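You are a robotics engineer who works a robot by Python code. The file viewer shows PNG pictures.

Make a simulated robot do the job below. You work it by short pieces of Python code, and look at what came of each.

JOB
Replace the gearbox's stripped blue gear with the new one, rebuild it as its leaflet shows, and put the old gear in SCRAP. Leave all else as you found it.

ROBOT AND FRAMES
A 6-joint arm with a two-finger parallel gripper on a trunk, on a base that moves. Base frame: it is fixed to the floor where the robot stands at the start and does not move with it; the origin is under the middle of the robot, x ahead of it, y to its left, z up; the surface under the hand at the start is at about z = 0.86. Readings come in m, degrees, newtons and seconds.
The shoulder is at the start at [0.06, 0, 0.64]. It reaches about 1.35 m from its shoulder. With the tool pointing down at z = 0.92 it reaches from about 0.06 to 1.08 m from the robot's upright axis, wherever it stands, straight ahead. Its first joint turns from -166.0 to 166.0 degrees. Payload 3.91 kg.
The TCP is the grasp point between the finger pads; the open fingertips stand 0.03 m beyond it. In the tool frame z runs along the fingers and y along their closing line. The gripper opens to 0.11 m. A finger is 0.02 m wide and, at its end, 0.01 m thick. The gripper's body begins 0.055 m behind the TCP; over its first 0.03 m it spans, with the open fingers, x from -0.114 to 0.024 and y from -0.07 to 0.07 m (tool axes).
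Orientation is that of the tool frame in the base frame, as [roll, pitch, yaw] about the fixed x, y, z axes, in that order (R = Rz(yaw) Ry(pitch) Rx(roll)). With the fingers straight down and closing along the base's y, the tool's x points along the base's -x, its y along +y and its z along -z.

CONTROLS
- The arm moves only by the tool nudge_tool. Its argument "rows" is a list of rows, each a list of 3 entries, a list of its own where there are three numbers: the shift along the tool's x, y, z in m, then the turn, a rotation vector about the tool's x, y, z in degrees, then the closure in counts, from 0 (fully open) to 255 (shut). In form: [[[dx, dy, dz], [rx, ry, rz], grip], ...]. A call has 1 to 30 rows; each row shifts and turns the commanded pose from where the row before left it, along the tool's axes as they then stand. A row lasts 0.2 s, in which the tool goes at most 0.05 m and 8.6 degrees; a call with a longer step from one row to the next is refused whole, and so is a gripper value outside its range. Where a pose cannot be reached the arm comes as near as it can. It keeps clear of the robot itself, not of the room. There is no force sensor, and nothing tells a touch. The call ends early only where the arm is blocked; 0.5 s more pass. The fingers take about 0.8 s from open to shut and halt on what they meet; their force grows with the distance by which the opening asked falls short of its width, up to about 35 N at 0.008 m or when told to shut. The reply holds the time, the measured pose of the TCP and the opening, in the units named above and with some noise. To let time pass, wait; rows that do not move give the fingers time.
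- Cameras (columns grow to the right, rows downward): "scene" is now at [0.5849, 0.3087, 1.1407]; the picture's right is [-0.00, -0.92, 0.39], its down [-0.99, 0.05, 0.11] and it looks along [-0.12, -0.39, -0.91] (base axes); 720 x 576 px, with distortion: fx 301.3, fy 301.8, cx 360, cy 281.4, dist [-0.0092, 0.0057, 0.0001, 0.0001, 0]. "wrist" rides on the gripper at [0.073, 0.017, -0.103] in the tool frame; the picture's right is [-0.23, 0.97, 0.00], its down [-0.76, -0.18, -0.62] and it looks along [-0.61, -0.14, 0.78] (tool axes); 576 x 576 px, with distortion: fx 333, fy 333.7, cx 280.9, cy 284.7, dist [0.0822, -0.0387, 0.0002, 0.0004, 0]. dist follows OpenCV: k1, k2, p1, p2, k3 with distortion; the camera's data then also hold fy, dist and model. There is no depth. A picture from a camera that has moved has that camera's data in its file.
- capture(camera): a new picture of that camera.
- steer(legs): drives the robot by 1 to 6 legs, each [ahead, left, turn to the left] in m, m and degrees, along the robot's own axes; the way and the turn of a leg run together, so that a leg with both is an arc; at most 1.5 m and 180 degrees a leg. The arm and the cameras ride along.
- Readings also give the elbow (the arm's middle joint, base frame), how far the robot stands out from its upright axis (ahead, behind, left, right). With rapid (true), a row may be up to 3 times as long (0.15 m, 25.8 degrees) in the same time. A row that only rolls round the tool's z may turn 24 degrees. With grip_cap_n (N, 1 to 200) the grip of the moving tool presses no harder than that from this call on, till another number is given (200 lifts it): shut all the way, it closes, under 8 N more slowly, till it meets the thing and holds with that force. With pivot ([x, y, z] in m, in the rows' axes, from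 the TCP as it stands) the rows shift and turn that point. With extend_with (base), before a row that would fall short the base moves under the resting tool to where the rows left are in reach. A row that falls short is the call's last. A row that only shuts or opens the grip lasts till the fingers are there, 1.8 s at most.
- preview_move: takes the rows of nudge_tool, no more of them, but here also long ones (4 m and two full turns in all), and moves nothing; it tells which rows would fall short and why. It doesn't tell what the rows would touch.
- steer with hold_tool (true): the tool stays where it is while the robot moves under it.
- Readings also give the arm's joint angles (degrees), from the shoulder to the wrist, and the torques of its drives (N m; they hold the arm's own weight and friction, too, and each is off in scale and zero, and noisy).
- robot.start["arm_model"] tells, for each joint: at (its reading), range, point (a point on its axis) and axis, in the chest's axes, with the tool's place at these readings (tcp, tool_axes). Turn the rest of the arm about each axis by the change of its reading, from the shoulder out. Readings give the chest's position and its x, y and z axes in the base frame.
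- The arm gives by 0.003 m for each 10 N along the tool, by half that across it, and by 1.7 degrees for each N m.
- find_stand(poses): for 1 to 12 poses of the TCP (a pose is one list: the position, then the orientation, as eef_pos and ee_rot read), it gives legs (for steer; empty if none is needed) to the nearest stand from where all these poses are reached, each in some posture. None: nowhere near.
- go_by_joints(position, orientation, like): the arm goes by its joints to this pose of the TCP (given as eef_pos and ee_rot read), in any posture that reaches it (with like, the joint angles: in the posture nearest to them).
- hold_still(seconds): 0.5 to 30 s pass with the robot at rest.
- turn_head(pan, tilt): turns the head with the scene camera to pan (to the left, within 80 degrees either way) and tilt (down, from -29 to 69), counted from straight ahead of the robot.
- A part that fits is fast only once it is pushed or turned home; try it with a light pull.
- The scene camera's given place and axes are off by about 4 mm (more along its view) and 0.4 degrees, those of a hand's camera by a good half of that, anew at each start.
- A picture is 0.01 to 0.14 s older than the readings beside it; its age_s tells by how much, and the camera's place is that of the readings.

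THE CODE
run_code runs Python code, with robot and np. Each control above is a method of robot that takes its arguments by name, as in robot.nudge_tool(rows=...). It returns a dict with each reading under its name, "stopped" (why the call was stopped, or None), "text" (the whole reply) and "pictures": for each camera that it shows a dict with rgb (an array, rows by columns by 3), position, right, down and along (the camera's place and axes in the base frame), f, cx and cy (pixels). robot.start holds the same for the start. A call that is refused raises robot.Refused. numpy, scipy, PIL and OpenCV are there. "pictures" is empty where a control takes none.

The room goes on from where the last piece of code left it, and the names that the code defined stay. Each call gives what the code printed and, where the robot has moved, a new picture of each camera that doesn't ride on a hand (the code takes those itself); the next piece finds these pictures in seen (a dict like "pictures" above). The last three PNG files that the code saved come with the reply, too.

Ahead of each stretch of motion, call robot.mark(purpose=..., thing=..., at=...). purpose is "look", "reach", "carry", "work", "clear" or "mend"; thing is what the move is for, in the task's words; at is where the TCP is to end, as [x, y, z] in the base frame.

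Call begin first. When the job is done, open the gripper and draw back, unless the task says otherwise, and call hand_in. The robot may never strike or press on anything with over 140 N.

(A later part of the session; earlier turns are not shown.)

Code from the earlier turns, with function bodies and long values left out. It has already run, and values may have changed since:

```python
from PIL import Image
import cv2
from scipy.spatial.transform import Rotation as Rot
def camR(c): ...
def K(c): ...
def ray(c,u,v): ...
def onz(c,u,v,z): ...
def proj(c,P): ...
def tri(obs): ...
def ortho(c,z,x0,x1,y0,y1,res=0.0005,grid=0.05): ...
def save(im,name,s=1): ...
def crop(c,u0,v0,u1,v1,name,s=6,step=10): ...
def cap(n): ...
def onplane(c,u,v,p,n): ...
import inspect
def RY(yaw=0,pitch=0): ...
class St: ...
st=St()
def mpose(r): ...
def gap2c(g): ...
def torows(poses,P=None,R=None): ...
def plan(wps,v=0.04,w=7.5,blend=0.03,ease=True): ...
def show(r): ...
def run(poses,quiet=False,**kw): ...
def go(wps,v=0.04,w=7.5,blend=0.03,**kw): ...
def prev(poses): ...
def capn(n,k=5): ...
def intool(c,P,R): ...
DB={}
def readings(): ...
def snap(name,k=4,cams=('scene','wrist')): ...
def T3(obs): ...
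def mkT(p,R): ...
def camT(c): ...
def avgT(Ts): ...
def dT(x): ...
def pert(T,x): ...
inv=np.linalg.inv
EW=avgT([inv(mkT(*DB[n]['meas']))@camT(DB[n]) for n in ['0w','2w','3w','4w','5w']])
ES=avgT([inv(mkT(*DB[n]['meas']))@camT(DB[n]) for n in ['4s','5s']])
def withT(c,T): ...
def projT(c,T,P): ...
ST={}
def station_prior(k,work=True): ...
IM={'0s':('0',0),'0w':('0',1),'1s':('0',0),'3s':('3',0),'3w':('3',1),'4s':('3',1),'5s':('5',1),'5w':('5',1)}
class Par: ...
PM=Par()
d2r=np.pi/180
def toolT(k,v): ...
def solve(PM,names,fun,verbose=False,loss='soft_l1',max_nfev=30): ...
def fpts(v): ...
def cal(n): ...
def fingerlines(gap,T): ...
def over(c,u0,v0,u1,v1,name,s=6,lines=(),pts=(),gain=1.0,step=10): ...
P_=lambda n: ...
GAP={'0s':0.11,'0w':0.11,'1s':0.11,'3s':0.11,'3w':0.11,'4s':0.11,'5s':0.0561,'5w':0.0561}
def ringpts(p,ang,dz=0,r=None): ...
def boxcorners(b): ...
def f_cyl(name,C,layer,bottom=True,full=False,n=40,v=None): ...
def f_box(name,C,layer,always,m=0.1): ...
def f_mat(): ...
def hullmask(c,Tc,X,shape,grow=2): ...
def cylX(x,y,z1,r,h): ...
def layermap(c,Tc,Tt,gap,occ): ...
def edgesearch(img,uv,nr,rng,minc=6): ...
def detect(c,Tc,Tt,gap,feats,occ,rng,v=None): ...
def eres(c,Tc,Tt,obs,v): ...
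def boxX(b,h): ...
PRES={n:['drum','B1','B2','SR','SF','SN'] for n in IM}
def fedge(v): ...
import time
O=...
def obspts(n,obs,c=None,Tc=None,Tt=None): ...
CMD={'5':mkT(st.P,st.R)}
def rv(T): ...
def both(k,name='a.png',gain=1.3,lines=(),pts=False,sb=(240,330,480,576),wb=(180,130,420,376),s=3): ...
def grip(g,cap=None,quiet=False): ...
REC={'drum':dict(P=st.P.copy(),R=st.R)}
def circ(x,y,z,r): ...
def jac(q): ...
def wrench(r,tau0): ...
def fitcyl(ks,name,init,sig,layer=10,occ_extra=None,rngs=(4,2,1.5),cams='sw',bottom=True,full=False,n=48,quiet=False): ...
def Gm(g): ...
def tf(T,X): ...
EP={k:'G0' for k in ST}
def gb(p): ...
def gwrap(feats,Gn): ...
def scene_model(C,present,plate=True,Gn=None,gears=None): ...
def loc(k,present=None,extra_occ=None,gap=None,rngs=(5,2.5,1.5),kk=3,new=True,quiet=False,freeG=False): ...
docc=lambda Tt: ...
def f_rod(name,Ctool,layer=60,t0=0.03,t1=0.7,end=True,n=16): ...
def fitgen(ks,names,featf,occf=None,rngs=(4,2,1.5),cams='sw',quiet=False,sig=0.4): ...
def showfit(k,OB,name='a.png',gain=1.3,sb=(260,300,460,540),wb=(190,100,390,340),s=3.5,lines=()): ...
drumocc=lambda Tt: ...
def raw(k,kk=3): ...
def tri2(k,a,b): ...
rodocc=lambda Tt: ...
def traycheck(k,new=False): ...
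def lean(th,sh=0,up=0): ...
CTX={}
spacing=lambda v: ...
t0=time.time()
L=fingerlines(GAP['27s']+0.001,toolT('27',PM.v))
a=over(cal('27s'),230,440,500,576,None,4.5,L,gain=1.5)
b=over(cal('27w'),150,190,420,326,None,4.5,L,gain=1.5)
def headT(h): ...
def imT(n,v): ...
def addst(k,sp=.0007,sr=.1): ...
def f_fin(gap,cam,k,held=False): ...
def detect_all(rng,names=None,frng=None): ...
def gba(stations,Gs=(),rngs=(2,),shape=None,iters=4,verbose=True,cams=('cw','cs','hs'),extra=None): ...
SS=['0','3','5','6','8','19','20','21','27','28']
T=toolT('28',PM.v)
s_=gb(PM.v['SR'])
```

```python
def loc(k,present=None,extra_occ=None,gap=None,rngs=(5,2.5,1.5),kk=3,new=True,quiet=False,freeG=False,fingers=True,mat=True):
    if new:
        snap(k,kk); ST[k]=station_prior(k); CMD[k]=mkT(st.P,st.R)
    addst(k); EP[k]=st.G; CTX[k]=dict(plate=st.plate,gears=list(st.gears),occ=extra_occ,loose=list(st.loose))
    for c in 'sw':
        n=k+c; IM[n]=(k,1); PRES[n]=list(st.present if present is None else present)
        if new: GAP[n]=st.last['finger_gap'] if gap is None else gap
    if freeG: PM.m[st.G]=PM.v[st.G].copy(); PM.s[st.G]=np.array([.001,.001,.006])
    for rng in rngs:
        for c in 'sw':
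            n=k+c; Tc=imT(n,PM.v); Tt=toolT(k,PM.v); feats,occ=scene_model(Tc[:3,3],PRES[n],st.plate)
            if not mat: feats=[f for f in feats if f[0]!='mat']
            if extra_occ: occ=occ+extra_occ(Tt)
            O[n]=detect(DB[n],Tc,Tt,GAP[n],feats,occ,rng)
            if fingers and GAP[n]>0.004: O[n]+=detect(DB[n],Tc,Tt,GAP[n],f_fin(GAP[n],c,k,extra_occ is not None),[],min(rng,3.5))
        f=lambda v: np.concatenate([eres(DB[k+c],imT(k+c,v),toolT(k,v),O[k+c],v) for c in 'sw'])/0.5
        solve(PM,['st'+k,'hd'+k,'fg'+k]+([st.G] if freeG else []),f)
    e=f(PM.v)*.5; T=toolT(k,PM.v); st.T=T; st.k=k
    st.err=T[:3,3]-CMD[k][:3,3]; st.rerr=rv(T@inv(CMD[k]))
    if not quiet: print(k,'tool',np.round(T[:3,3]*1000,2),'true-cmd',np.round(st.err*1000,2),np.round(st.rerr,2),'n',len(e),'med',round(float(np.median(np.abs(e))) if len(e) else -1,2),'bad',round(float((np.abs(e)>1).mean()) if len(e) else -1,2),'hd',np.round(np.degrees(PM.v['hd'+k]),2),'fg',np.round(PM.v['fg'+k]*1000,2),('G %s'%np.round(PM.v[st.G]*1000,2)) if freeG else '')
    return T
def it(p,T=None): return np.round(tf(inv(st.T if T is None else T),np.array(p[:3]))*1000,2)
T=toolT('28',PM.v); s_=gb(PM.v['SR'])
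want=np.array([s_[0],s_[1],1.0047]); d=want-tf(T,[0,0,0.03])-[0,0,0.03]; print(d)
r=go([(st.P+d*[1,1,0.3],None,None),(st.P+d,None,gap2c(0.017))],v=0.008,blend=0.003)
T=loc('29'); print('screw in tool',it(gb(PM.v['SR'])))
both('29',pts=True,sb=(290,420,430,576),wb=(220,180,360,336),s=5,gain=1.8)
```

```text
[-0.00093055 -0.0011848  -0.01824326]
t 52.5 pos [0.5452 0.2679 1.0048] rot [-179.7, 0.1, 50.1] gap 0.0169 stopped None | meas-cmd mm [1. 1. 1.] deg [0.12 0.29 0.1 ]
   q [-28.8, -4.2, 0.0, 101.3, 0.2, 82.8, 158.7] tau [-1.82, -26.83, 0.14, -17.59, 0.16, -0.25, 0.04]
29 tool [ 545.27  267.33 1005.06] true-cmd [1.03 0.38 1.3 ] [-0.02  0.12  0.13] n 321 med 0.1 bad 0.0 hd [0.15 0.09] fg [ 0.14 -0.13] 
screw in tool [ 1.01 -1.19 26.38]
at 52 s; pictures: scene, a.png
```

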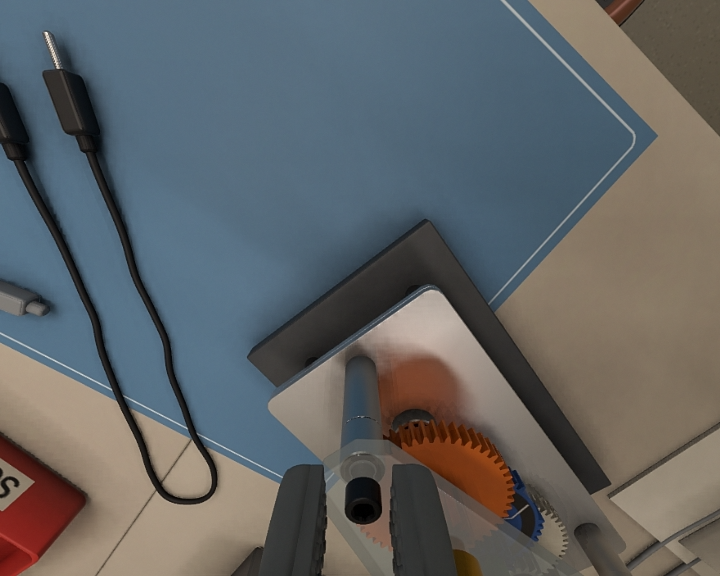

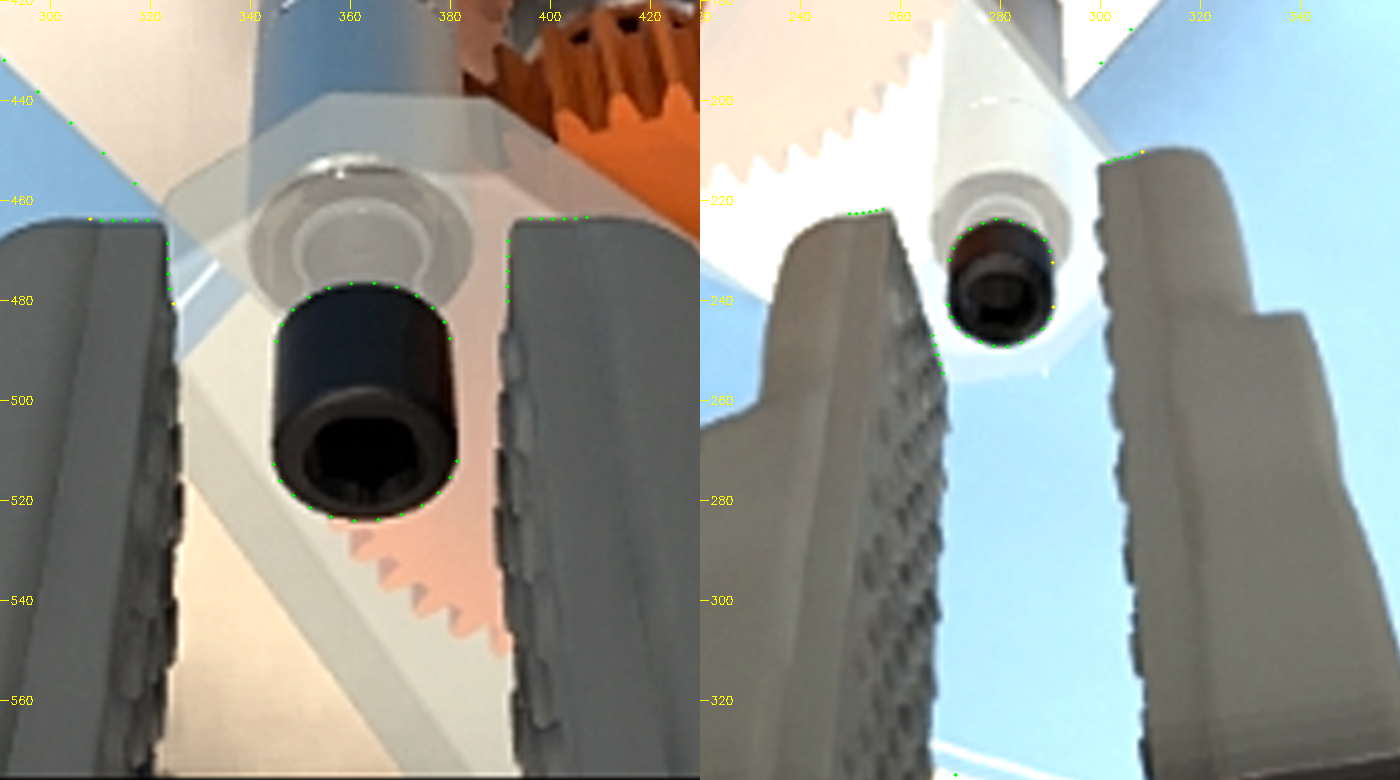

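```python
r=go([(st.P+[-0.0003,0.0012,-0.0003],None,None)])
T=loc('30'); print('screw in tool',it(gb(PM.v['SR'])))
```

```text
t 53.1 pos [0.5436 0.2704 1.0035] rot [-179.8, 0.1, 50.2] gap 0.0169 stopped None | meas-cmd mm [-0.3  2.3  0. ] deg [0.05 0.22 0.2 ]
   q [-29.0, -4.2, 0.0, 101.4, 0.2, 82.8, 158.9] tau [-1.52, -26.58, -0.23, -17.78, 0.15, -0.21, 0.09]
30 tool [ 543.98  268.82 1004.66] true-cmd [0.04 0.67 1.2 ] [-0.01  0.14  0.13] n 320 med 0.1 bad 0.0 hd [0.12 0.1 ] fg [ 0.21 -0.12] 
screw in tool [ 0.69  0.76 25.97]
at 53 s; pictures: scene
```

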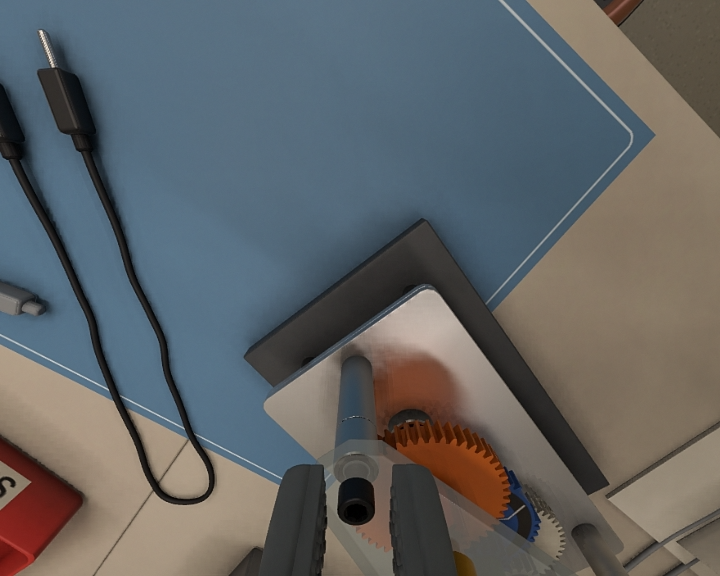

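```python
st.yaw=-130
def spin(to,g=None,step=24,**kw):
    n=max(1,int(np.ceil(abs(to-st.yaw)/(step-0.01)))); a=(to-st.yaw)/n; g=st.g if g is None else g
    r=robot.nudge_tool(rows=[[[0,0,0],[0,0,-a],int(g)] for _ in range(n)],**kw)
    st.R=Rot.from_euler('z',to-st.yaw,degrees=True)*st.R; st.yaw=to; st.g=int(g); st.last=r; show(r)
    if r['stopped']: print(r['text']); st.P,st.R=mpose(r)
    return r
def socket(k,p,name=None,half=0.007,res=0.00003,gain=5):
    ims=[np.clip(ortho(cal(k+c),p[2],p[0]-half,p[0]+half,p[1]-half,p[1]+half,res=res,grid=0).astype(float)*gain,0,255).astype(np.uint8) for c in 'sw']
    o=np.hstack(ims)
    if name: Image.fromarray(o).save(name)
    return o
robot.mark(purpose='work',thing='right-hand screw',at=list(st.P))
r=run([(st.P+[0.0006,0,0],st.R,st.g+8),(st.P+[0.0006,0,0],st.R,255)])
T=loc('31',kk=5); print('screw in tool',it(gb(PM.v['SR'])))
r=spin(-95,step=8)
T=loc('32',kk=5,freeG=True); print('screw in tool',it(gb(PM.v['SR'])))
p=gb(PM.v['SR'])+[0,0,0.0002]
Image.fromarray(np.vstack([socket(k,p) for k in ['30','32']])).save('a.png')
```

```text
t 53.8 pos [0.5454 0.269  1.0046] rot [-179.6, -0.1, 50.2] gap 0.0085 stopped None | meas-cmd mm [0.9 0.9 1.1] deg [0.33 0.24 0.2 ]
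   q [-28.9, -4.2, 0.0, 101.5, 0.4, 82.6, 158.6] tau [1.48, -27.71, -0.09, -19.3, -0.41, -0.56, -0.09]
31 tool [ 544.55  268.6  1004.37] true-cmd [0.   0.45 0.92] [0.23 0.02 0.16] n 293 med 0.1 bad 0.0 hd [0.14 0.11] fg [ 0.16 -0.12] 
screw in tool [ 0.38  0.21 25.69]
t 55.3 pos [0.5455 0.2691 1.0047] rot [-179.9, -0.2, 84.8] gap 0.0085 stopped None | meas-cmd mm [1.  1.  1.2] deg [ 0.21  0.08 -0.2 ]
   q [-29.0, -4.2, 0.0, 101.4, 0.3, 82.5, 124.0] tau [-2.03, -27.23, 0.42, -17.36, 0.3, -0.04, 0.18]
32 tool [ 545.12  268.6  1004.52] true-cmd [0.58 0.46 1.06] [ 0.25  0.07 -0.1 ] n 316 med 0.09 bad 0.01 hd [-0.02  0.05] fg [-0.03 -0.06] G [ -3.48  -1.38 -30.5 ]
screw in tool [ 0.14 -0.   25.84]
at 55 s; pictures: scene, a.png
```

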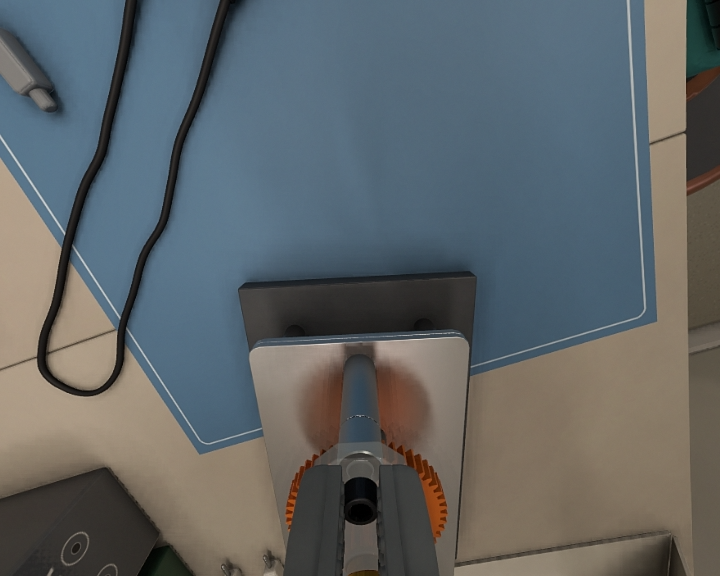

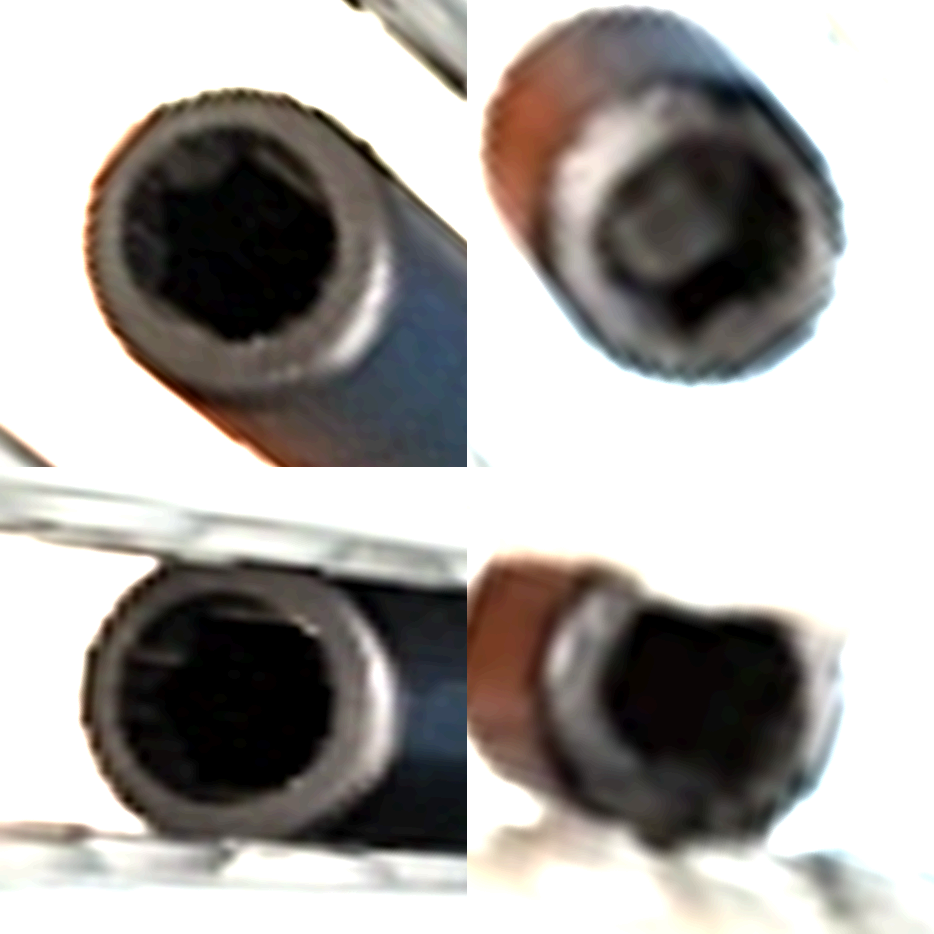

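```python
def gam(c,g=0.45,k=1.6): return np.clip(255*(c['rgb']/255.)**g*k,0,255).astype(np.uint8)
cs=capn('scene',16)
Image.fromarray(np.hstack([crop(gam(x),335,480,385,530,None,9,0) for x in (DB['30s'],DB['31s'],cs)])).save('a.png')
```

```text
at 55 s; pictures: a.png
```

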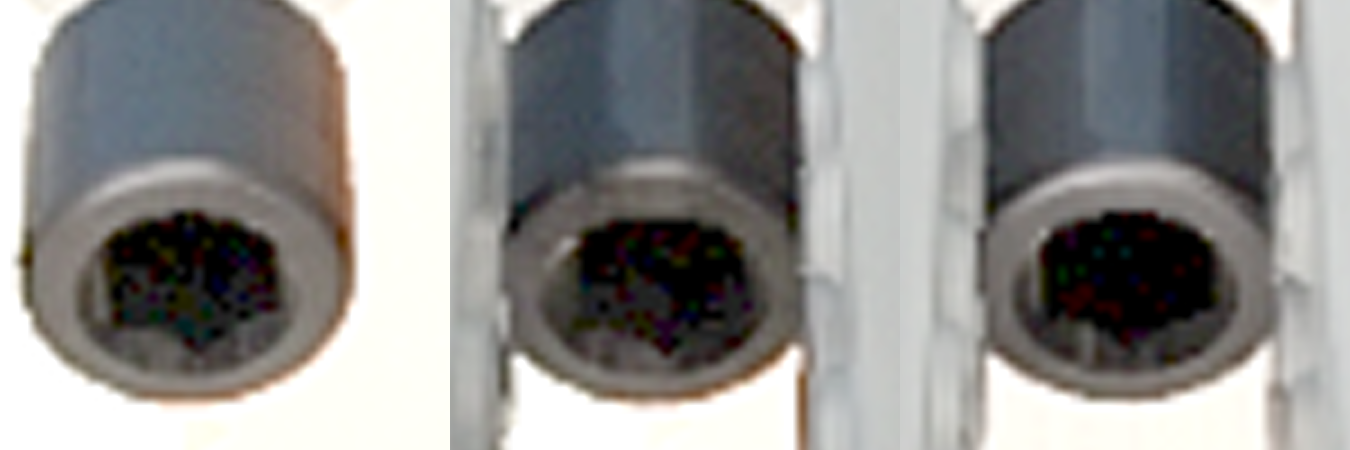

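```python
r=spin(190)
st.present=['B1','B2','SF','SN']
T=loc('33',freeG=True)
def fithead(k,name,init,quiet=False,rngs=(4,2,1.5)):
    return fitcyl([k],name,[*init[:3],0.0048,0.0057],[.002,.002,.003,.00005,.0001],rngs=rngs,n=36,quiet=quiet)
p=gb(PM.v['SR']); OB=fithead('33','hh',p+[0,0,0.001]); print('rise',np.round((PM.v['hh'][:3]-p)*1000,2),'in tool',it(PM.v['hh']))
showfit('33',OB,sb=(290,420,430,576),wb=(220,180,360,336),s=5,gain=1.8)
```

```text
t 58.2 pos [0.5451 0.2689 1.0049] rot [-180.0, 0.1, 10.2] gap 0.0085 stopped None | meas-cmd mm [0.6 0.8 1.4] deg [-0.02  0.1   0.2 ]
   q [-29.1, -4.2, 0.0, 101.4, 0.0, 82.6, -161.1] tau [-1.36, -25.53, 0.13, -17.72, -0.06, 0.1, 0.08]
33 tool [ 545.12  269.13 1005.52] true-cmd [0.57 0.98 2.06] [-0.07 -0.12  0.3 ] n 292 med 0.25 bad 0.01 hd [ 0.3  -0.01] fg [-0.2  -0.64] G [ -3.49  -1.33 -28.37]
hh ['33'] [545.35 268.64 979.71   4.81   5.75] sd [0.06 0.06 0.05 0.04 0.07] n 28 med 0.08
rise [ 0.08 -0.26  1.03] in tool [ 0.09  0.48 25.81]
at 58 s; pictures: scene, a.png
```

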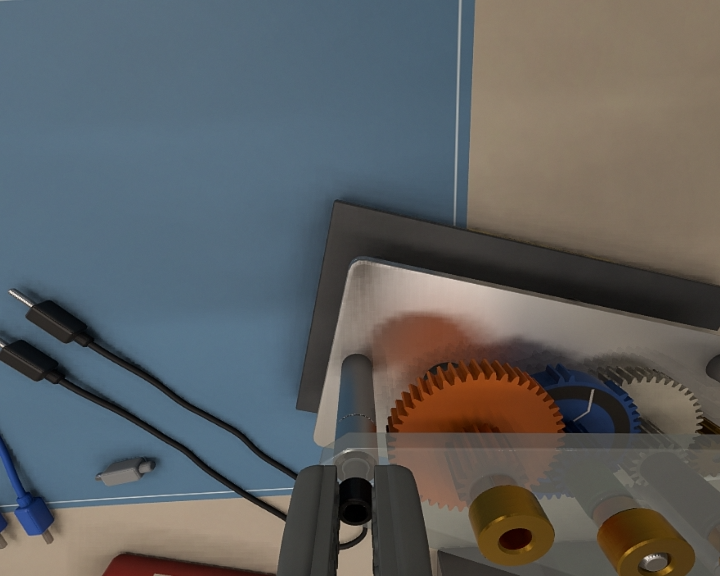

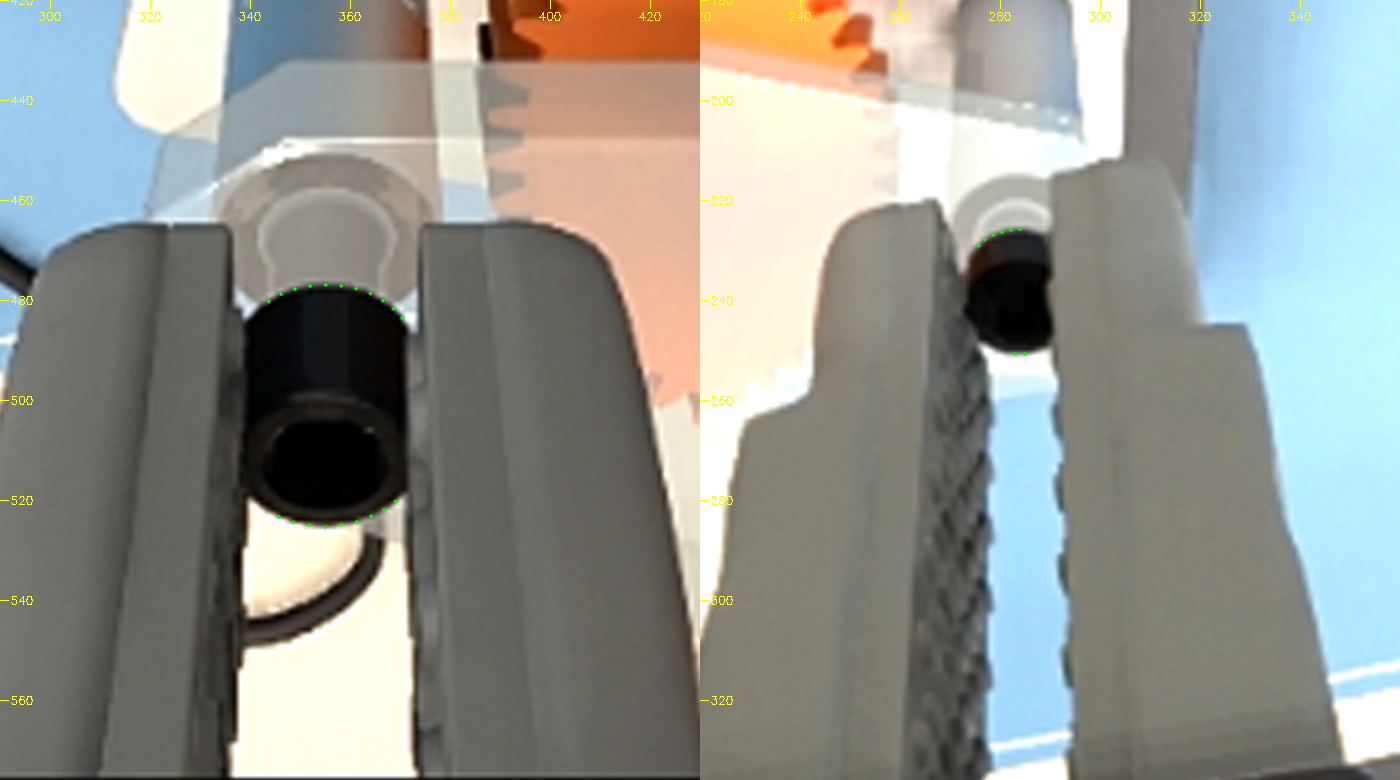

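```python
def spinrows(a,g,dz=0,dxy=(0,0)):
    "rows for a turn by a (ccw), the first of them with a small shift"
    rows=[]
    if dz or dxy[0] or dxy[1]:
        a0=np.sign(a)*min(abs(a),8.3); d=st.R.inv().apply([dxy[0],dxy[1],dz]); rows.append([[float(x) for x in d],[0,0,-float(a0)],int(g)]); a-=a0
    n=int(np.ceil(abs(a)/23.99))
    return rows+[[[0,0,0],[0,0,-float(a/n)],int(g)] for _ in range(n)]
def stroke(to,g,dz=0,dxy=(0,0),quiet=True,**kw):
    rows=([[[0,0,0],[0,0,0],int(g)]] if g!=st.g else [])+spinrows(to-st.yaw,g,dz,dxy)
    r=robot.nudge_tool(rows=rows,**kw)
    st.R=Rot.from_euler('z',to-st.yaw,degrees=True)*st.R; st.yaw=to; st.g=int(g); st.P=st.P+[dxy[0],dxy[1],dz]; st.last=r
    if not quiet or r['stopped']: show(r)
    if r['stopped']: print(r['text']); st.P,st.R=mpose(r); raise RuntimeError('stopped')
    return r
cnt=[40]
def nk(): cnt[0]+=1; return str(cnt[0])
GO=gap2c(0.0165)
def measure_head(nm,rise):
    k=nk(); p=gb(PM.v[nm]); st.loose=[(cylX(p[0],p[1],p[2]+rise,0.0055,0.007+rise),9)]
    T=loc(k,quiet=True,freeG=True); st.loose=[]; p=gb(PM.v[nm]); fithead(k,'hh',p+[0,0,rise],quiet=True)
    return PM.v['hh'][:3]-p, it(PM.v['hh'])
rise=0.0009; turned=320
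for i in range(4):
    stroke(-135,GO)
    d,t=measure_head('SR',rise); print('turned',turned,'rise',np.round(d*1000,2),'in tool',t,'err',np.round(st.err*1000,1))
    if d[2]<rise-0.0004: print('free?'); break
    rise=d[2]
    r=stroke(195,255,dz=0.0009 if t[2]>25.0 else 0.0015); turned+=330; rise+=330/360*0.001; print('  tau',r['joint torques'],r['finger_gap'])
both(st.k,sb=(290,420,430,576),wb=(220,180,360,336),s=5,gain=1.6)
```

```text
turned 320 rise [ 0.07 -0.01  0.87] in tool [-0.07  0.31 24.94] err [0.3 1.1 1. ]
  tau [-0.54, -28.26, 0.3, -18.59, -0.19, -0.33, 0.14] 0.0086
turned 650 rise [0.08 0.01 1.77] in tool [-0.24 -0.29 25.84] err [0.8 0.8 1.3]
  tau [-1.1, -28.27, -0.45, -18.84, -0.19, 0.06, 0.01] 0.0082
turned 980 rise [0.07 0.01 2.68] in tool [ 0.04  0.03 25.67] err [0.3 0.7 1.2]
  tau [0.76, -26.28, 0.19, -17.84, -0.41, -0.11, 0.04] 0.0088
turned 1310 rise [0.19 0.07 3.55] in tool [ 0.34 -0.34 26.24] err [0.6 0.2 1.7]
  tau [-2.01, -26.76, -0.45, -17.85, 0.12, -0.13, 0.04] 0.0081
at 90 s; pictures: scene, a.png
```

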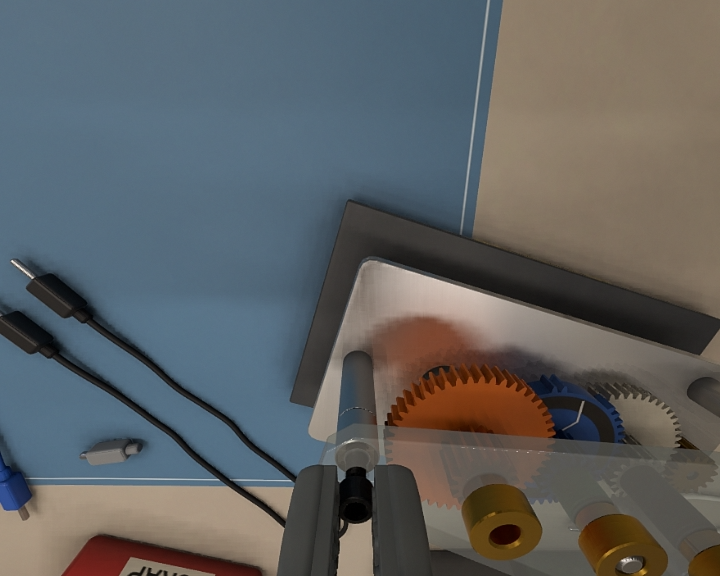

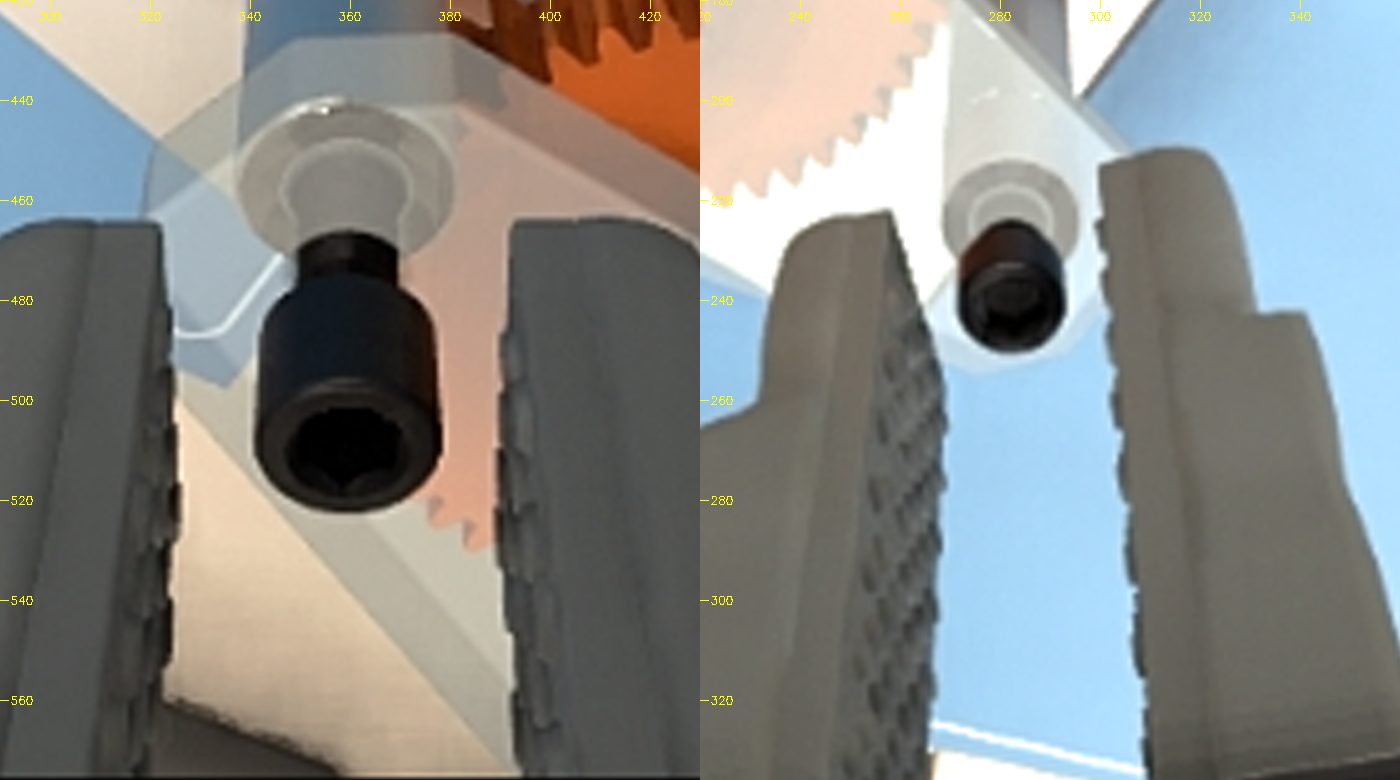

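```python
def unscrew(nm,y0,y1,rise,turned,n=8):
    for i in range(n):
        stroke(y0,GO)
        d,t=measure_head(nm,rise); print('turned',turned,'rise',np.round(d*1000,2),'in tool',t,'err',np.round(st.err*1000,1))
        per=(y1-y0)/360*0.00098
        if d[2]<rise-min(0.0003,per*0.45) and rise>0.004: print('free?'); return d[2],turned,True
        rise=d[2]
        r=stroke(y1,255,dz=float(np.clip(per+(0.0252-t[2]/1000)*0.7,0.0001,0.0016))); turned+=y1-y0; rise+=per
    return rise,turned,False
rise,turned,free=unscrew('SR',-135,195,rise,turned,7)
both(st.k,sb=(290,400,430,556),wb=(220,180,360,336),s=5,gain=1.6)
```

```text
turned 1640 rise [-0.08 -0.35  4.  ] in tool [-0.26  0.66 25.88] err [0.  0.8 0.9]
free?
at 93 s; pictures: scene, a.png
```

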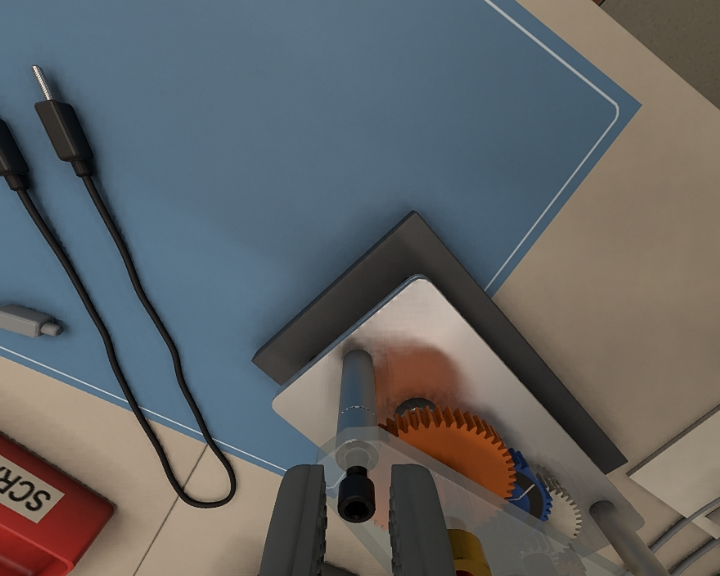

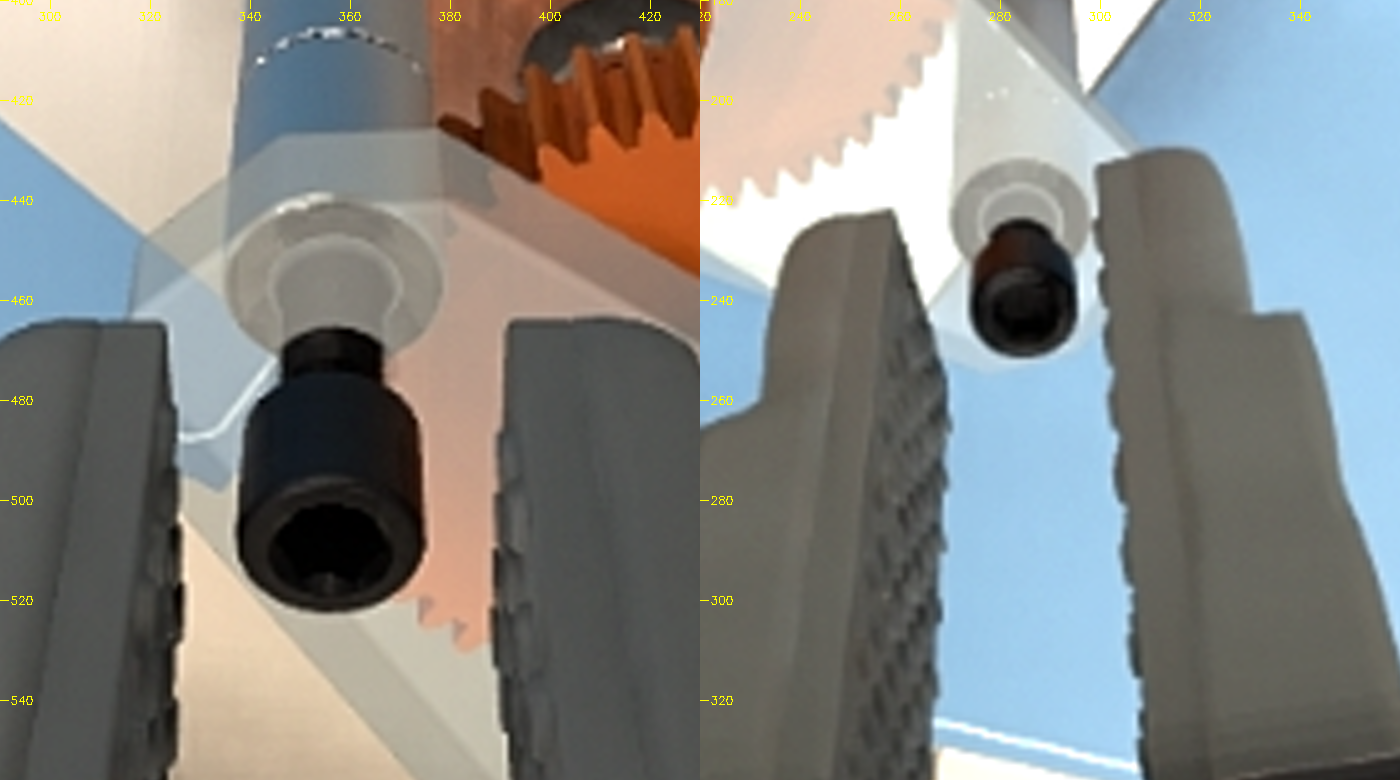

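```python
robot.mark(purpose='carry',thing='right-hand screw',at=[0.605,-0.293,0.905])
r=grip(255); REC['SR']=dict(P=st.P.copy(),R=st.R)
r=go([(st.P+[0,0,0.006],None,None),(st.P+[0,0,0.028],None,None)],v=[0.004,0.012],blend=0)
scocc=lambda Tt:[(tf(Tt,cylX(0,0,0.048,0.0055,0.024)),50)]
T=loc(nk(),extra_occ=scocc,freeG=True)
both(st.k,sb=(290,380,430,536),wb=(220,160,360,316),s=5,gain=1.6)
```

```text
t 94.0 pos [0.5454 0.2693 1.0075] rot [180.0, 0.0, 45.0] gap 0.0087 stopped None | meas-cmd mm [ 0.9  1.2 -0.2] deg [-0. -0.  0.]
   q [-29.1, -4.2, 0.0, 100.9, -0.1, 83.1, 164.1] tau [-0.58, -27.5, -0.66, -17.79, 0.22, -0.19, 0.08]
t 95.4 pos [0.5451 0.2682 1.0366] rot [179.9, 0.0, 45.0] gap 0.0087 stopped None | meas-cmd mm [0.6 0.1 0.9] deg [-0.07 -0.07  0.  ]
   q [-29.1, -4.2, 0.0, 98.1, -0.1, 86.0, 164.1] tau [-1.0, -26.32, 0.49, -18.39, 0.21, -0.1, -0.03]
46 tool [ 544.92  268.74 1036.55] true-cmd [0.38 0.59 0.89] [-0.16 -0.15  0.04] n 368 med 0.1 bad 0.01 hd [0.13 0.09] fg [0.24 0.02] G [ -3.8   -1.44 -29.  ]
at 95 s; pictures: scene, a.png
```

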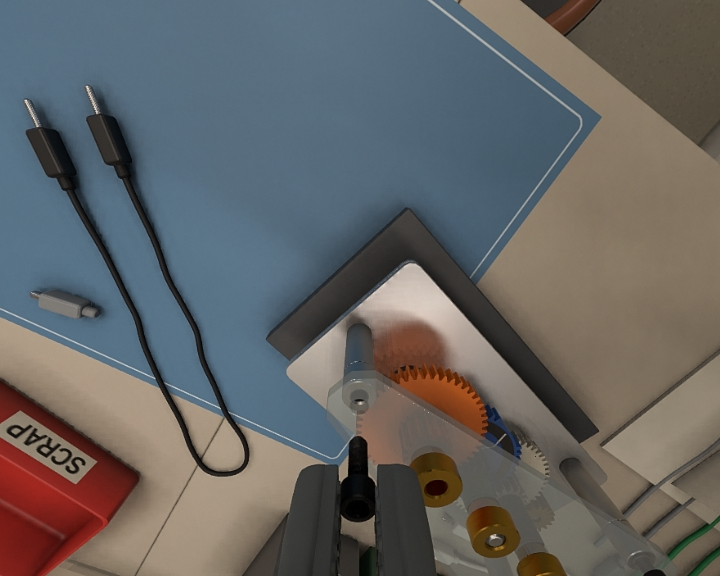

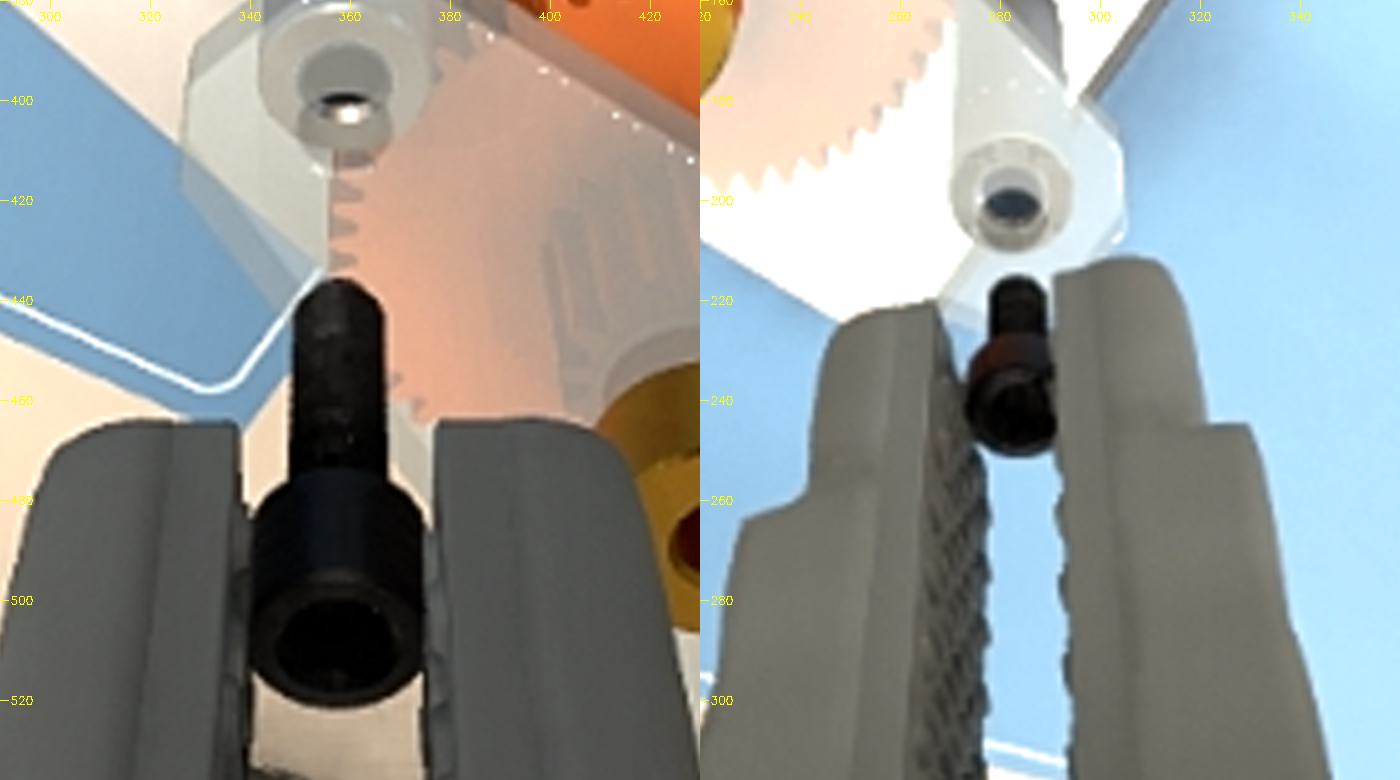

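```python
def f_tcyl(name,Ct,layer,bottom=True,top=True,n=36,tilt=None):
    "cylinder in the tool frame: x,y,z of its top (z down), r, h"
    p=PM.v[name]; a=np.linspace(0,2*np.pi,n,endpoint=False)
    d=np.c_[p[0]+p[3]*np.cos(a),p[1]+p[3]*np.sin(a)]-Ct[:2]; far=(np.cos(a)*d[:,0]+np.sin(a)*d[:,1])>0
    def pts(v,T,t,bot):
        p=v[name]; X=np.c_[p[3]*np.cos(t),p[3]*np.sin(t),np.full(len(t),p[4] if bot else 0.)]
        if tilt: X=X@cv2.Rodrigues(np.array([v[tilt][0],v[tilt][1],0.]))[0].T
        return tf(T,X+p[:3])
    out=[]
    if top: out.append((name,lambda v,T,t: pts(v,T,t,0),a[far],layer))
    if bottom: out.append((name,lambda v,T,t: pts(v,T,t,1),a[~far],layer))
    return out
def screw_in_hand(k,z0=0.0258,quiet=False):
    PM.add('sh',[0,0,z0,0.0048,0.0057],[.002,.001,.002,.00005,.0001])
    fitgen([k],['sh'],lambda C,Tt,c: f_tcyl('sh',tf(inv(Tt),C),70),quiet=True)
    h=PM.v['sh']; PM.add('stip',[h[0],h[1],h[2]+0.0212,0.0029,0,0],[.001,.001,.001,.0002,.03,.03])
    occ=lambda Tt:[(tf(Tt,cylX(h[0],h[1],h[2]+0.006,0.005,0.006)),70)]
    OB=fitgen([k],['stip'],lambda C,Tt,c: f_rod('stip',tf(inv(Tt),C),t0=0.015,t1=0.12,n=8),occ,quiet=True,rngs=(3,2,1.5))
    if not quiet: print('head',np.round(h[:3]*1000,2),'tip',np.round(PM.v['stip'][:4]*1000,2))
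    return OB
OB=screw_in_hand(st.k); showfit(st.k,OB,sb=(290,380,430,536),wb=(220,160,360,316),s=5,gain=1.6,name='c.png')
robot.mark(purpose='carry',thing='right-hand screw',at=[0.605,-0.293,0.905])
r=go([([0.56,0.17,1.045],RY(-125),None),([0.595,-0.20,1.03],RY(-92),None),([0.605,-0.293,0.95],RY(-90),None)],v=0.045,blend=0.07); st.yaw=-90
def raw(k,kk=3,held=True):
    "station from the readings, with the head's play from the fingers"
    snap(k,kk); ST[k]=station_prior(k); CMD[k]=mkT(st.P,st.R); addst(k,.0005,.07); EP[k]=st.G
    for c in 'sw': IM[k+c]=(k,1); GAP[k+c]=st.last['finger_gap']; PRES[k+c]=[]
    fitgen([k],['hd'+k,'fg'+k],lambda C,Tt,c: f_fin(GAP[k+c],c,k,held),rngs=(3.5,1.5),quiet=True,sig=0.5)
    T=toolT(k,PM.v); st.T=T; st.k=k; st.err=T[:3,3]-st.P; st.rerr=rv(T@inv(CMD[k])); return T
def fitgen(ks,names,featf,occf=None,rngs=(4,2,1.5),cams='sw',quiet=False,sig=0.4):
    OB={}; movecam=any(n[:2] in ('hd','st') and n[2:].isdigit() for n in names)
    for rng in rngs:
        for k in ks:
            for c in cams:
                nn=k+c; Tc=imT(nn,PM.v); Tt=toolT(k,PM.v)
                OB[nn]=detect(DB[nn],Tc,Tt,GAP[nn],featf(Tc[:3,3],Tt,c),occf(Tt) if occf else [],rng)
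        TT={nn:(imT(nn,PM.v),toolT(nn[:-1],PM.v)) for nn in OB}
        f=lambda v: np.concatenate([eres(DB[nn],*((imT(nn,v),toolT(nn[:-1],v)) if movecam else TT[nn]),OB[nn],v) for nn in OB])/sig
        solve(PM,names,f)
    e=f(PM.v)*sig; st.fit=(len(e),float(np.median(np.abs(e))) if len(e) else 9)
    if not quiet:
        for name in names: print(name,ks,np.round(PM.v[name]*1000,2),'sd',np.round(PM.sd[name]*1000,2),'n',len(e),'med',round(st.fit[1],2))
    return OB
T=raw(nk()); print(PM.v['hd'+st.k],PM.v['fg'+st.k])
save(DB[st.k+'s']['rgb'],'a.png',1.5); save(DB[st.k+'w']['rgb'],'b.png',1.5)
```

```text
head [-0.37  0.28 26.02] tip [-0.35  0.21 46.71  2.91]
t 99.7 pos [ 0.6068 -0.2911  0.9494] rot [-180.0, 0.2, 90.0] gap 0.0087 stopped None | meas-cmd mm [ 1.8  1.9 -0.6] deg [-0.2  0.  -0. ]
   q [28.1, 2.4, 0.0, 100.0, 0.0, 77.3, 61.9] tau [-1.66, -35.9, -0.36, -18.18, 0.01, -0.26, 0.01]
[-0.00135611  0.00068011] [4.75782268e-05 2.56706818e-05]
at 100 s; pictures: scene, c.png, a.png, b.png
```

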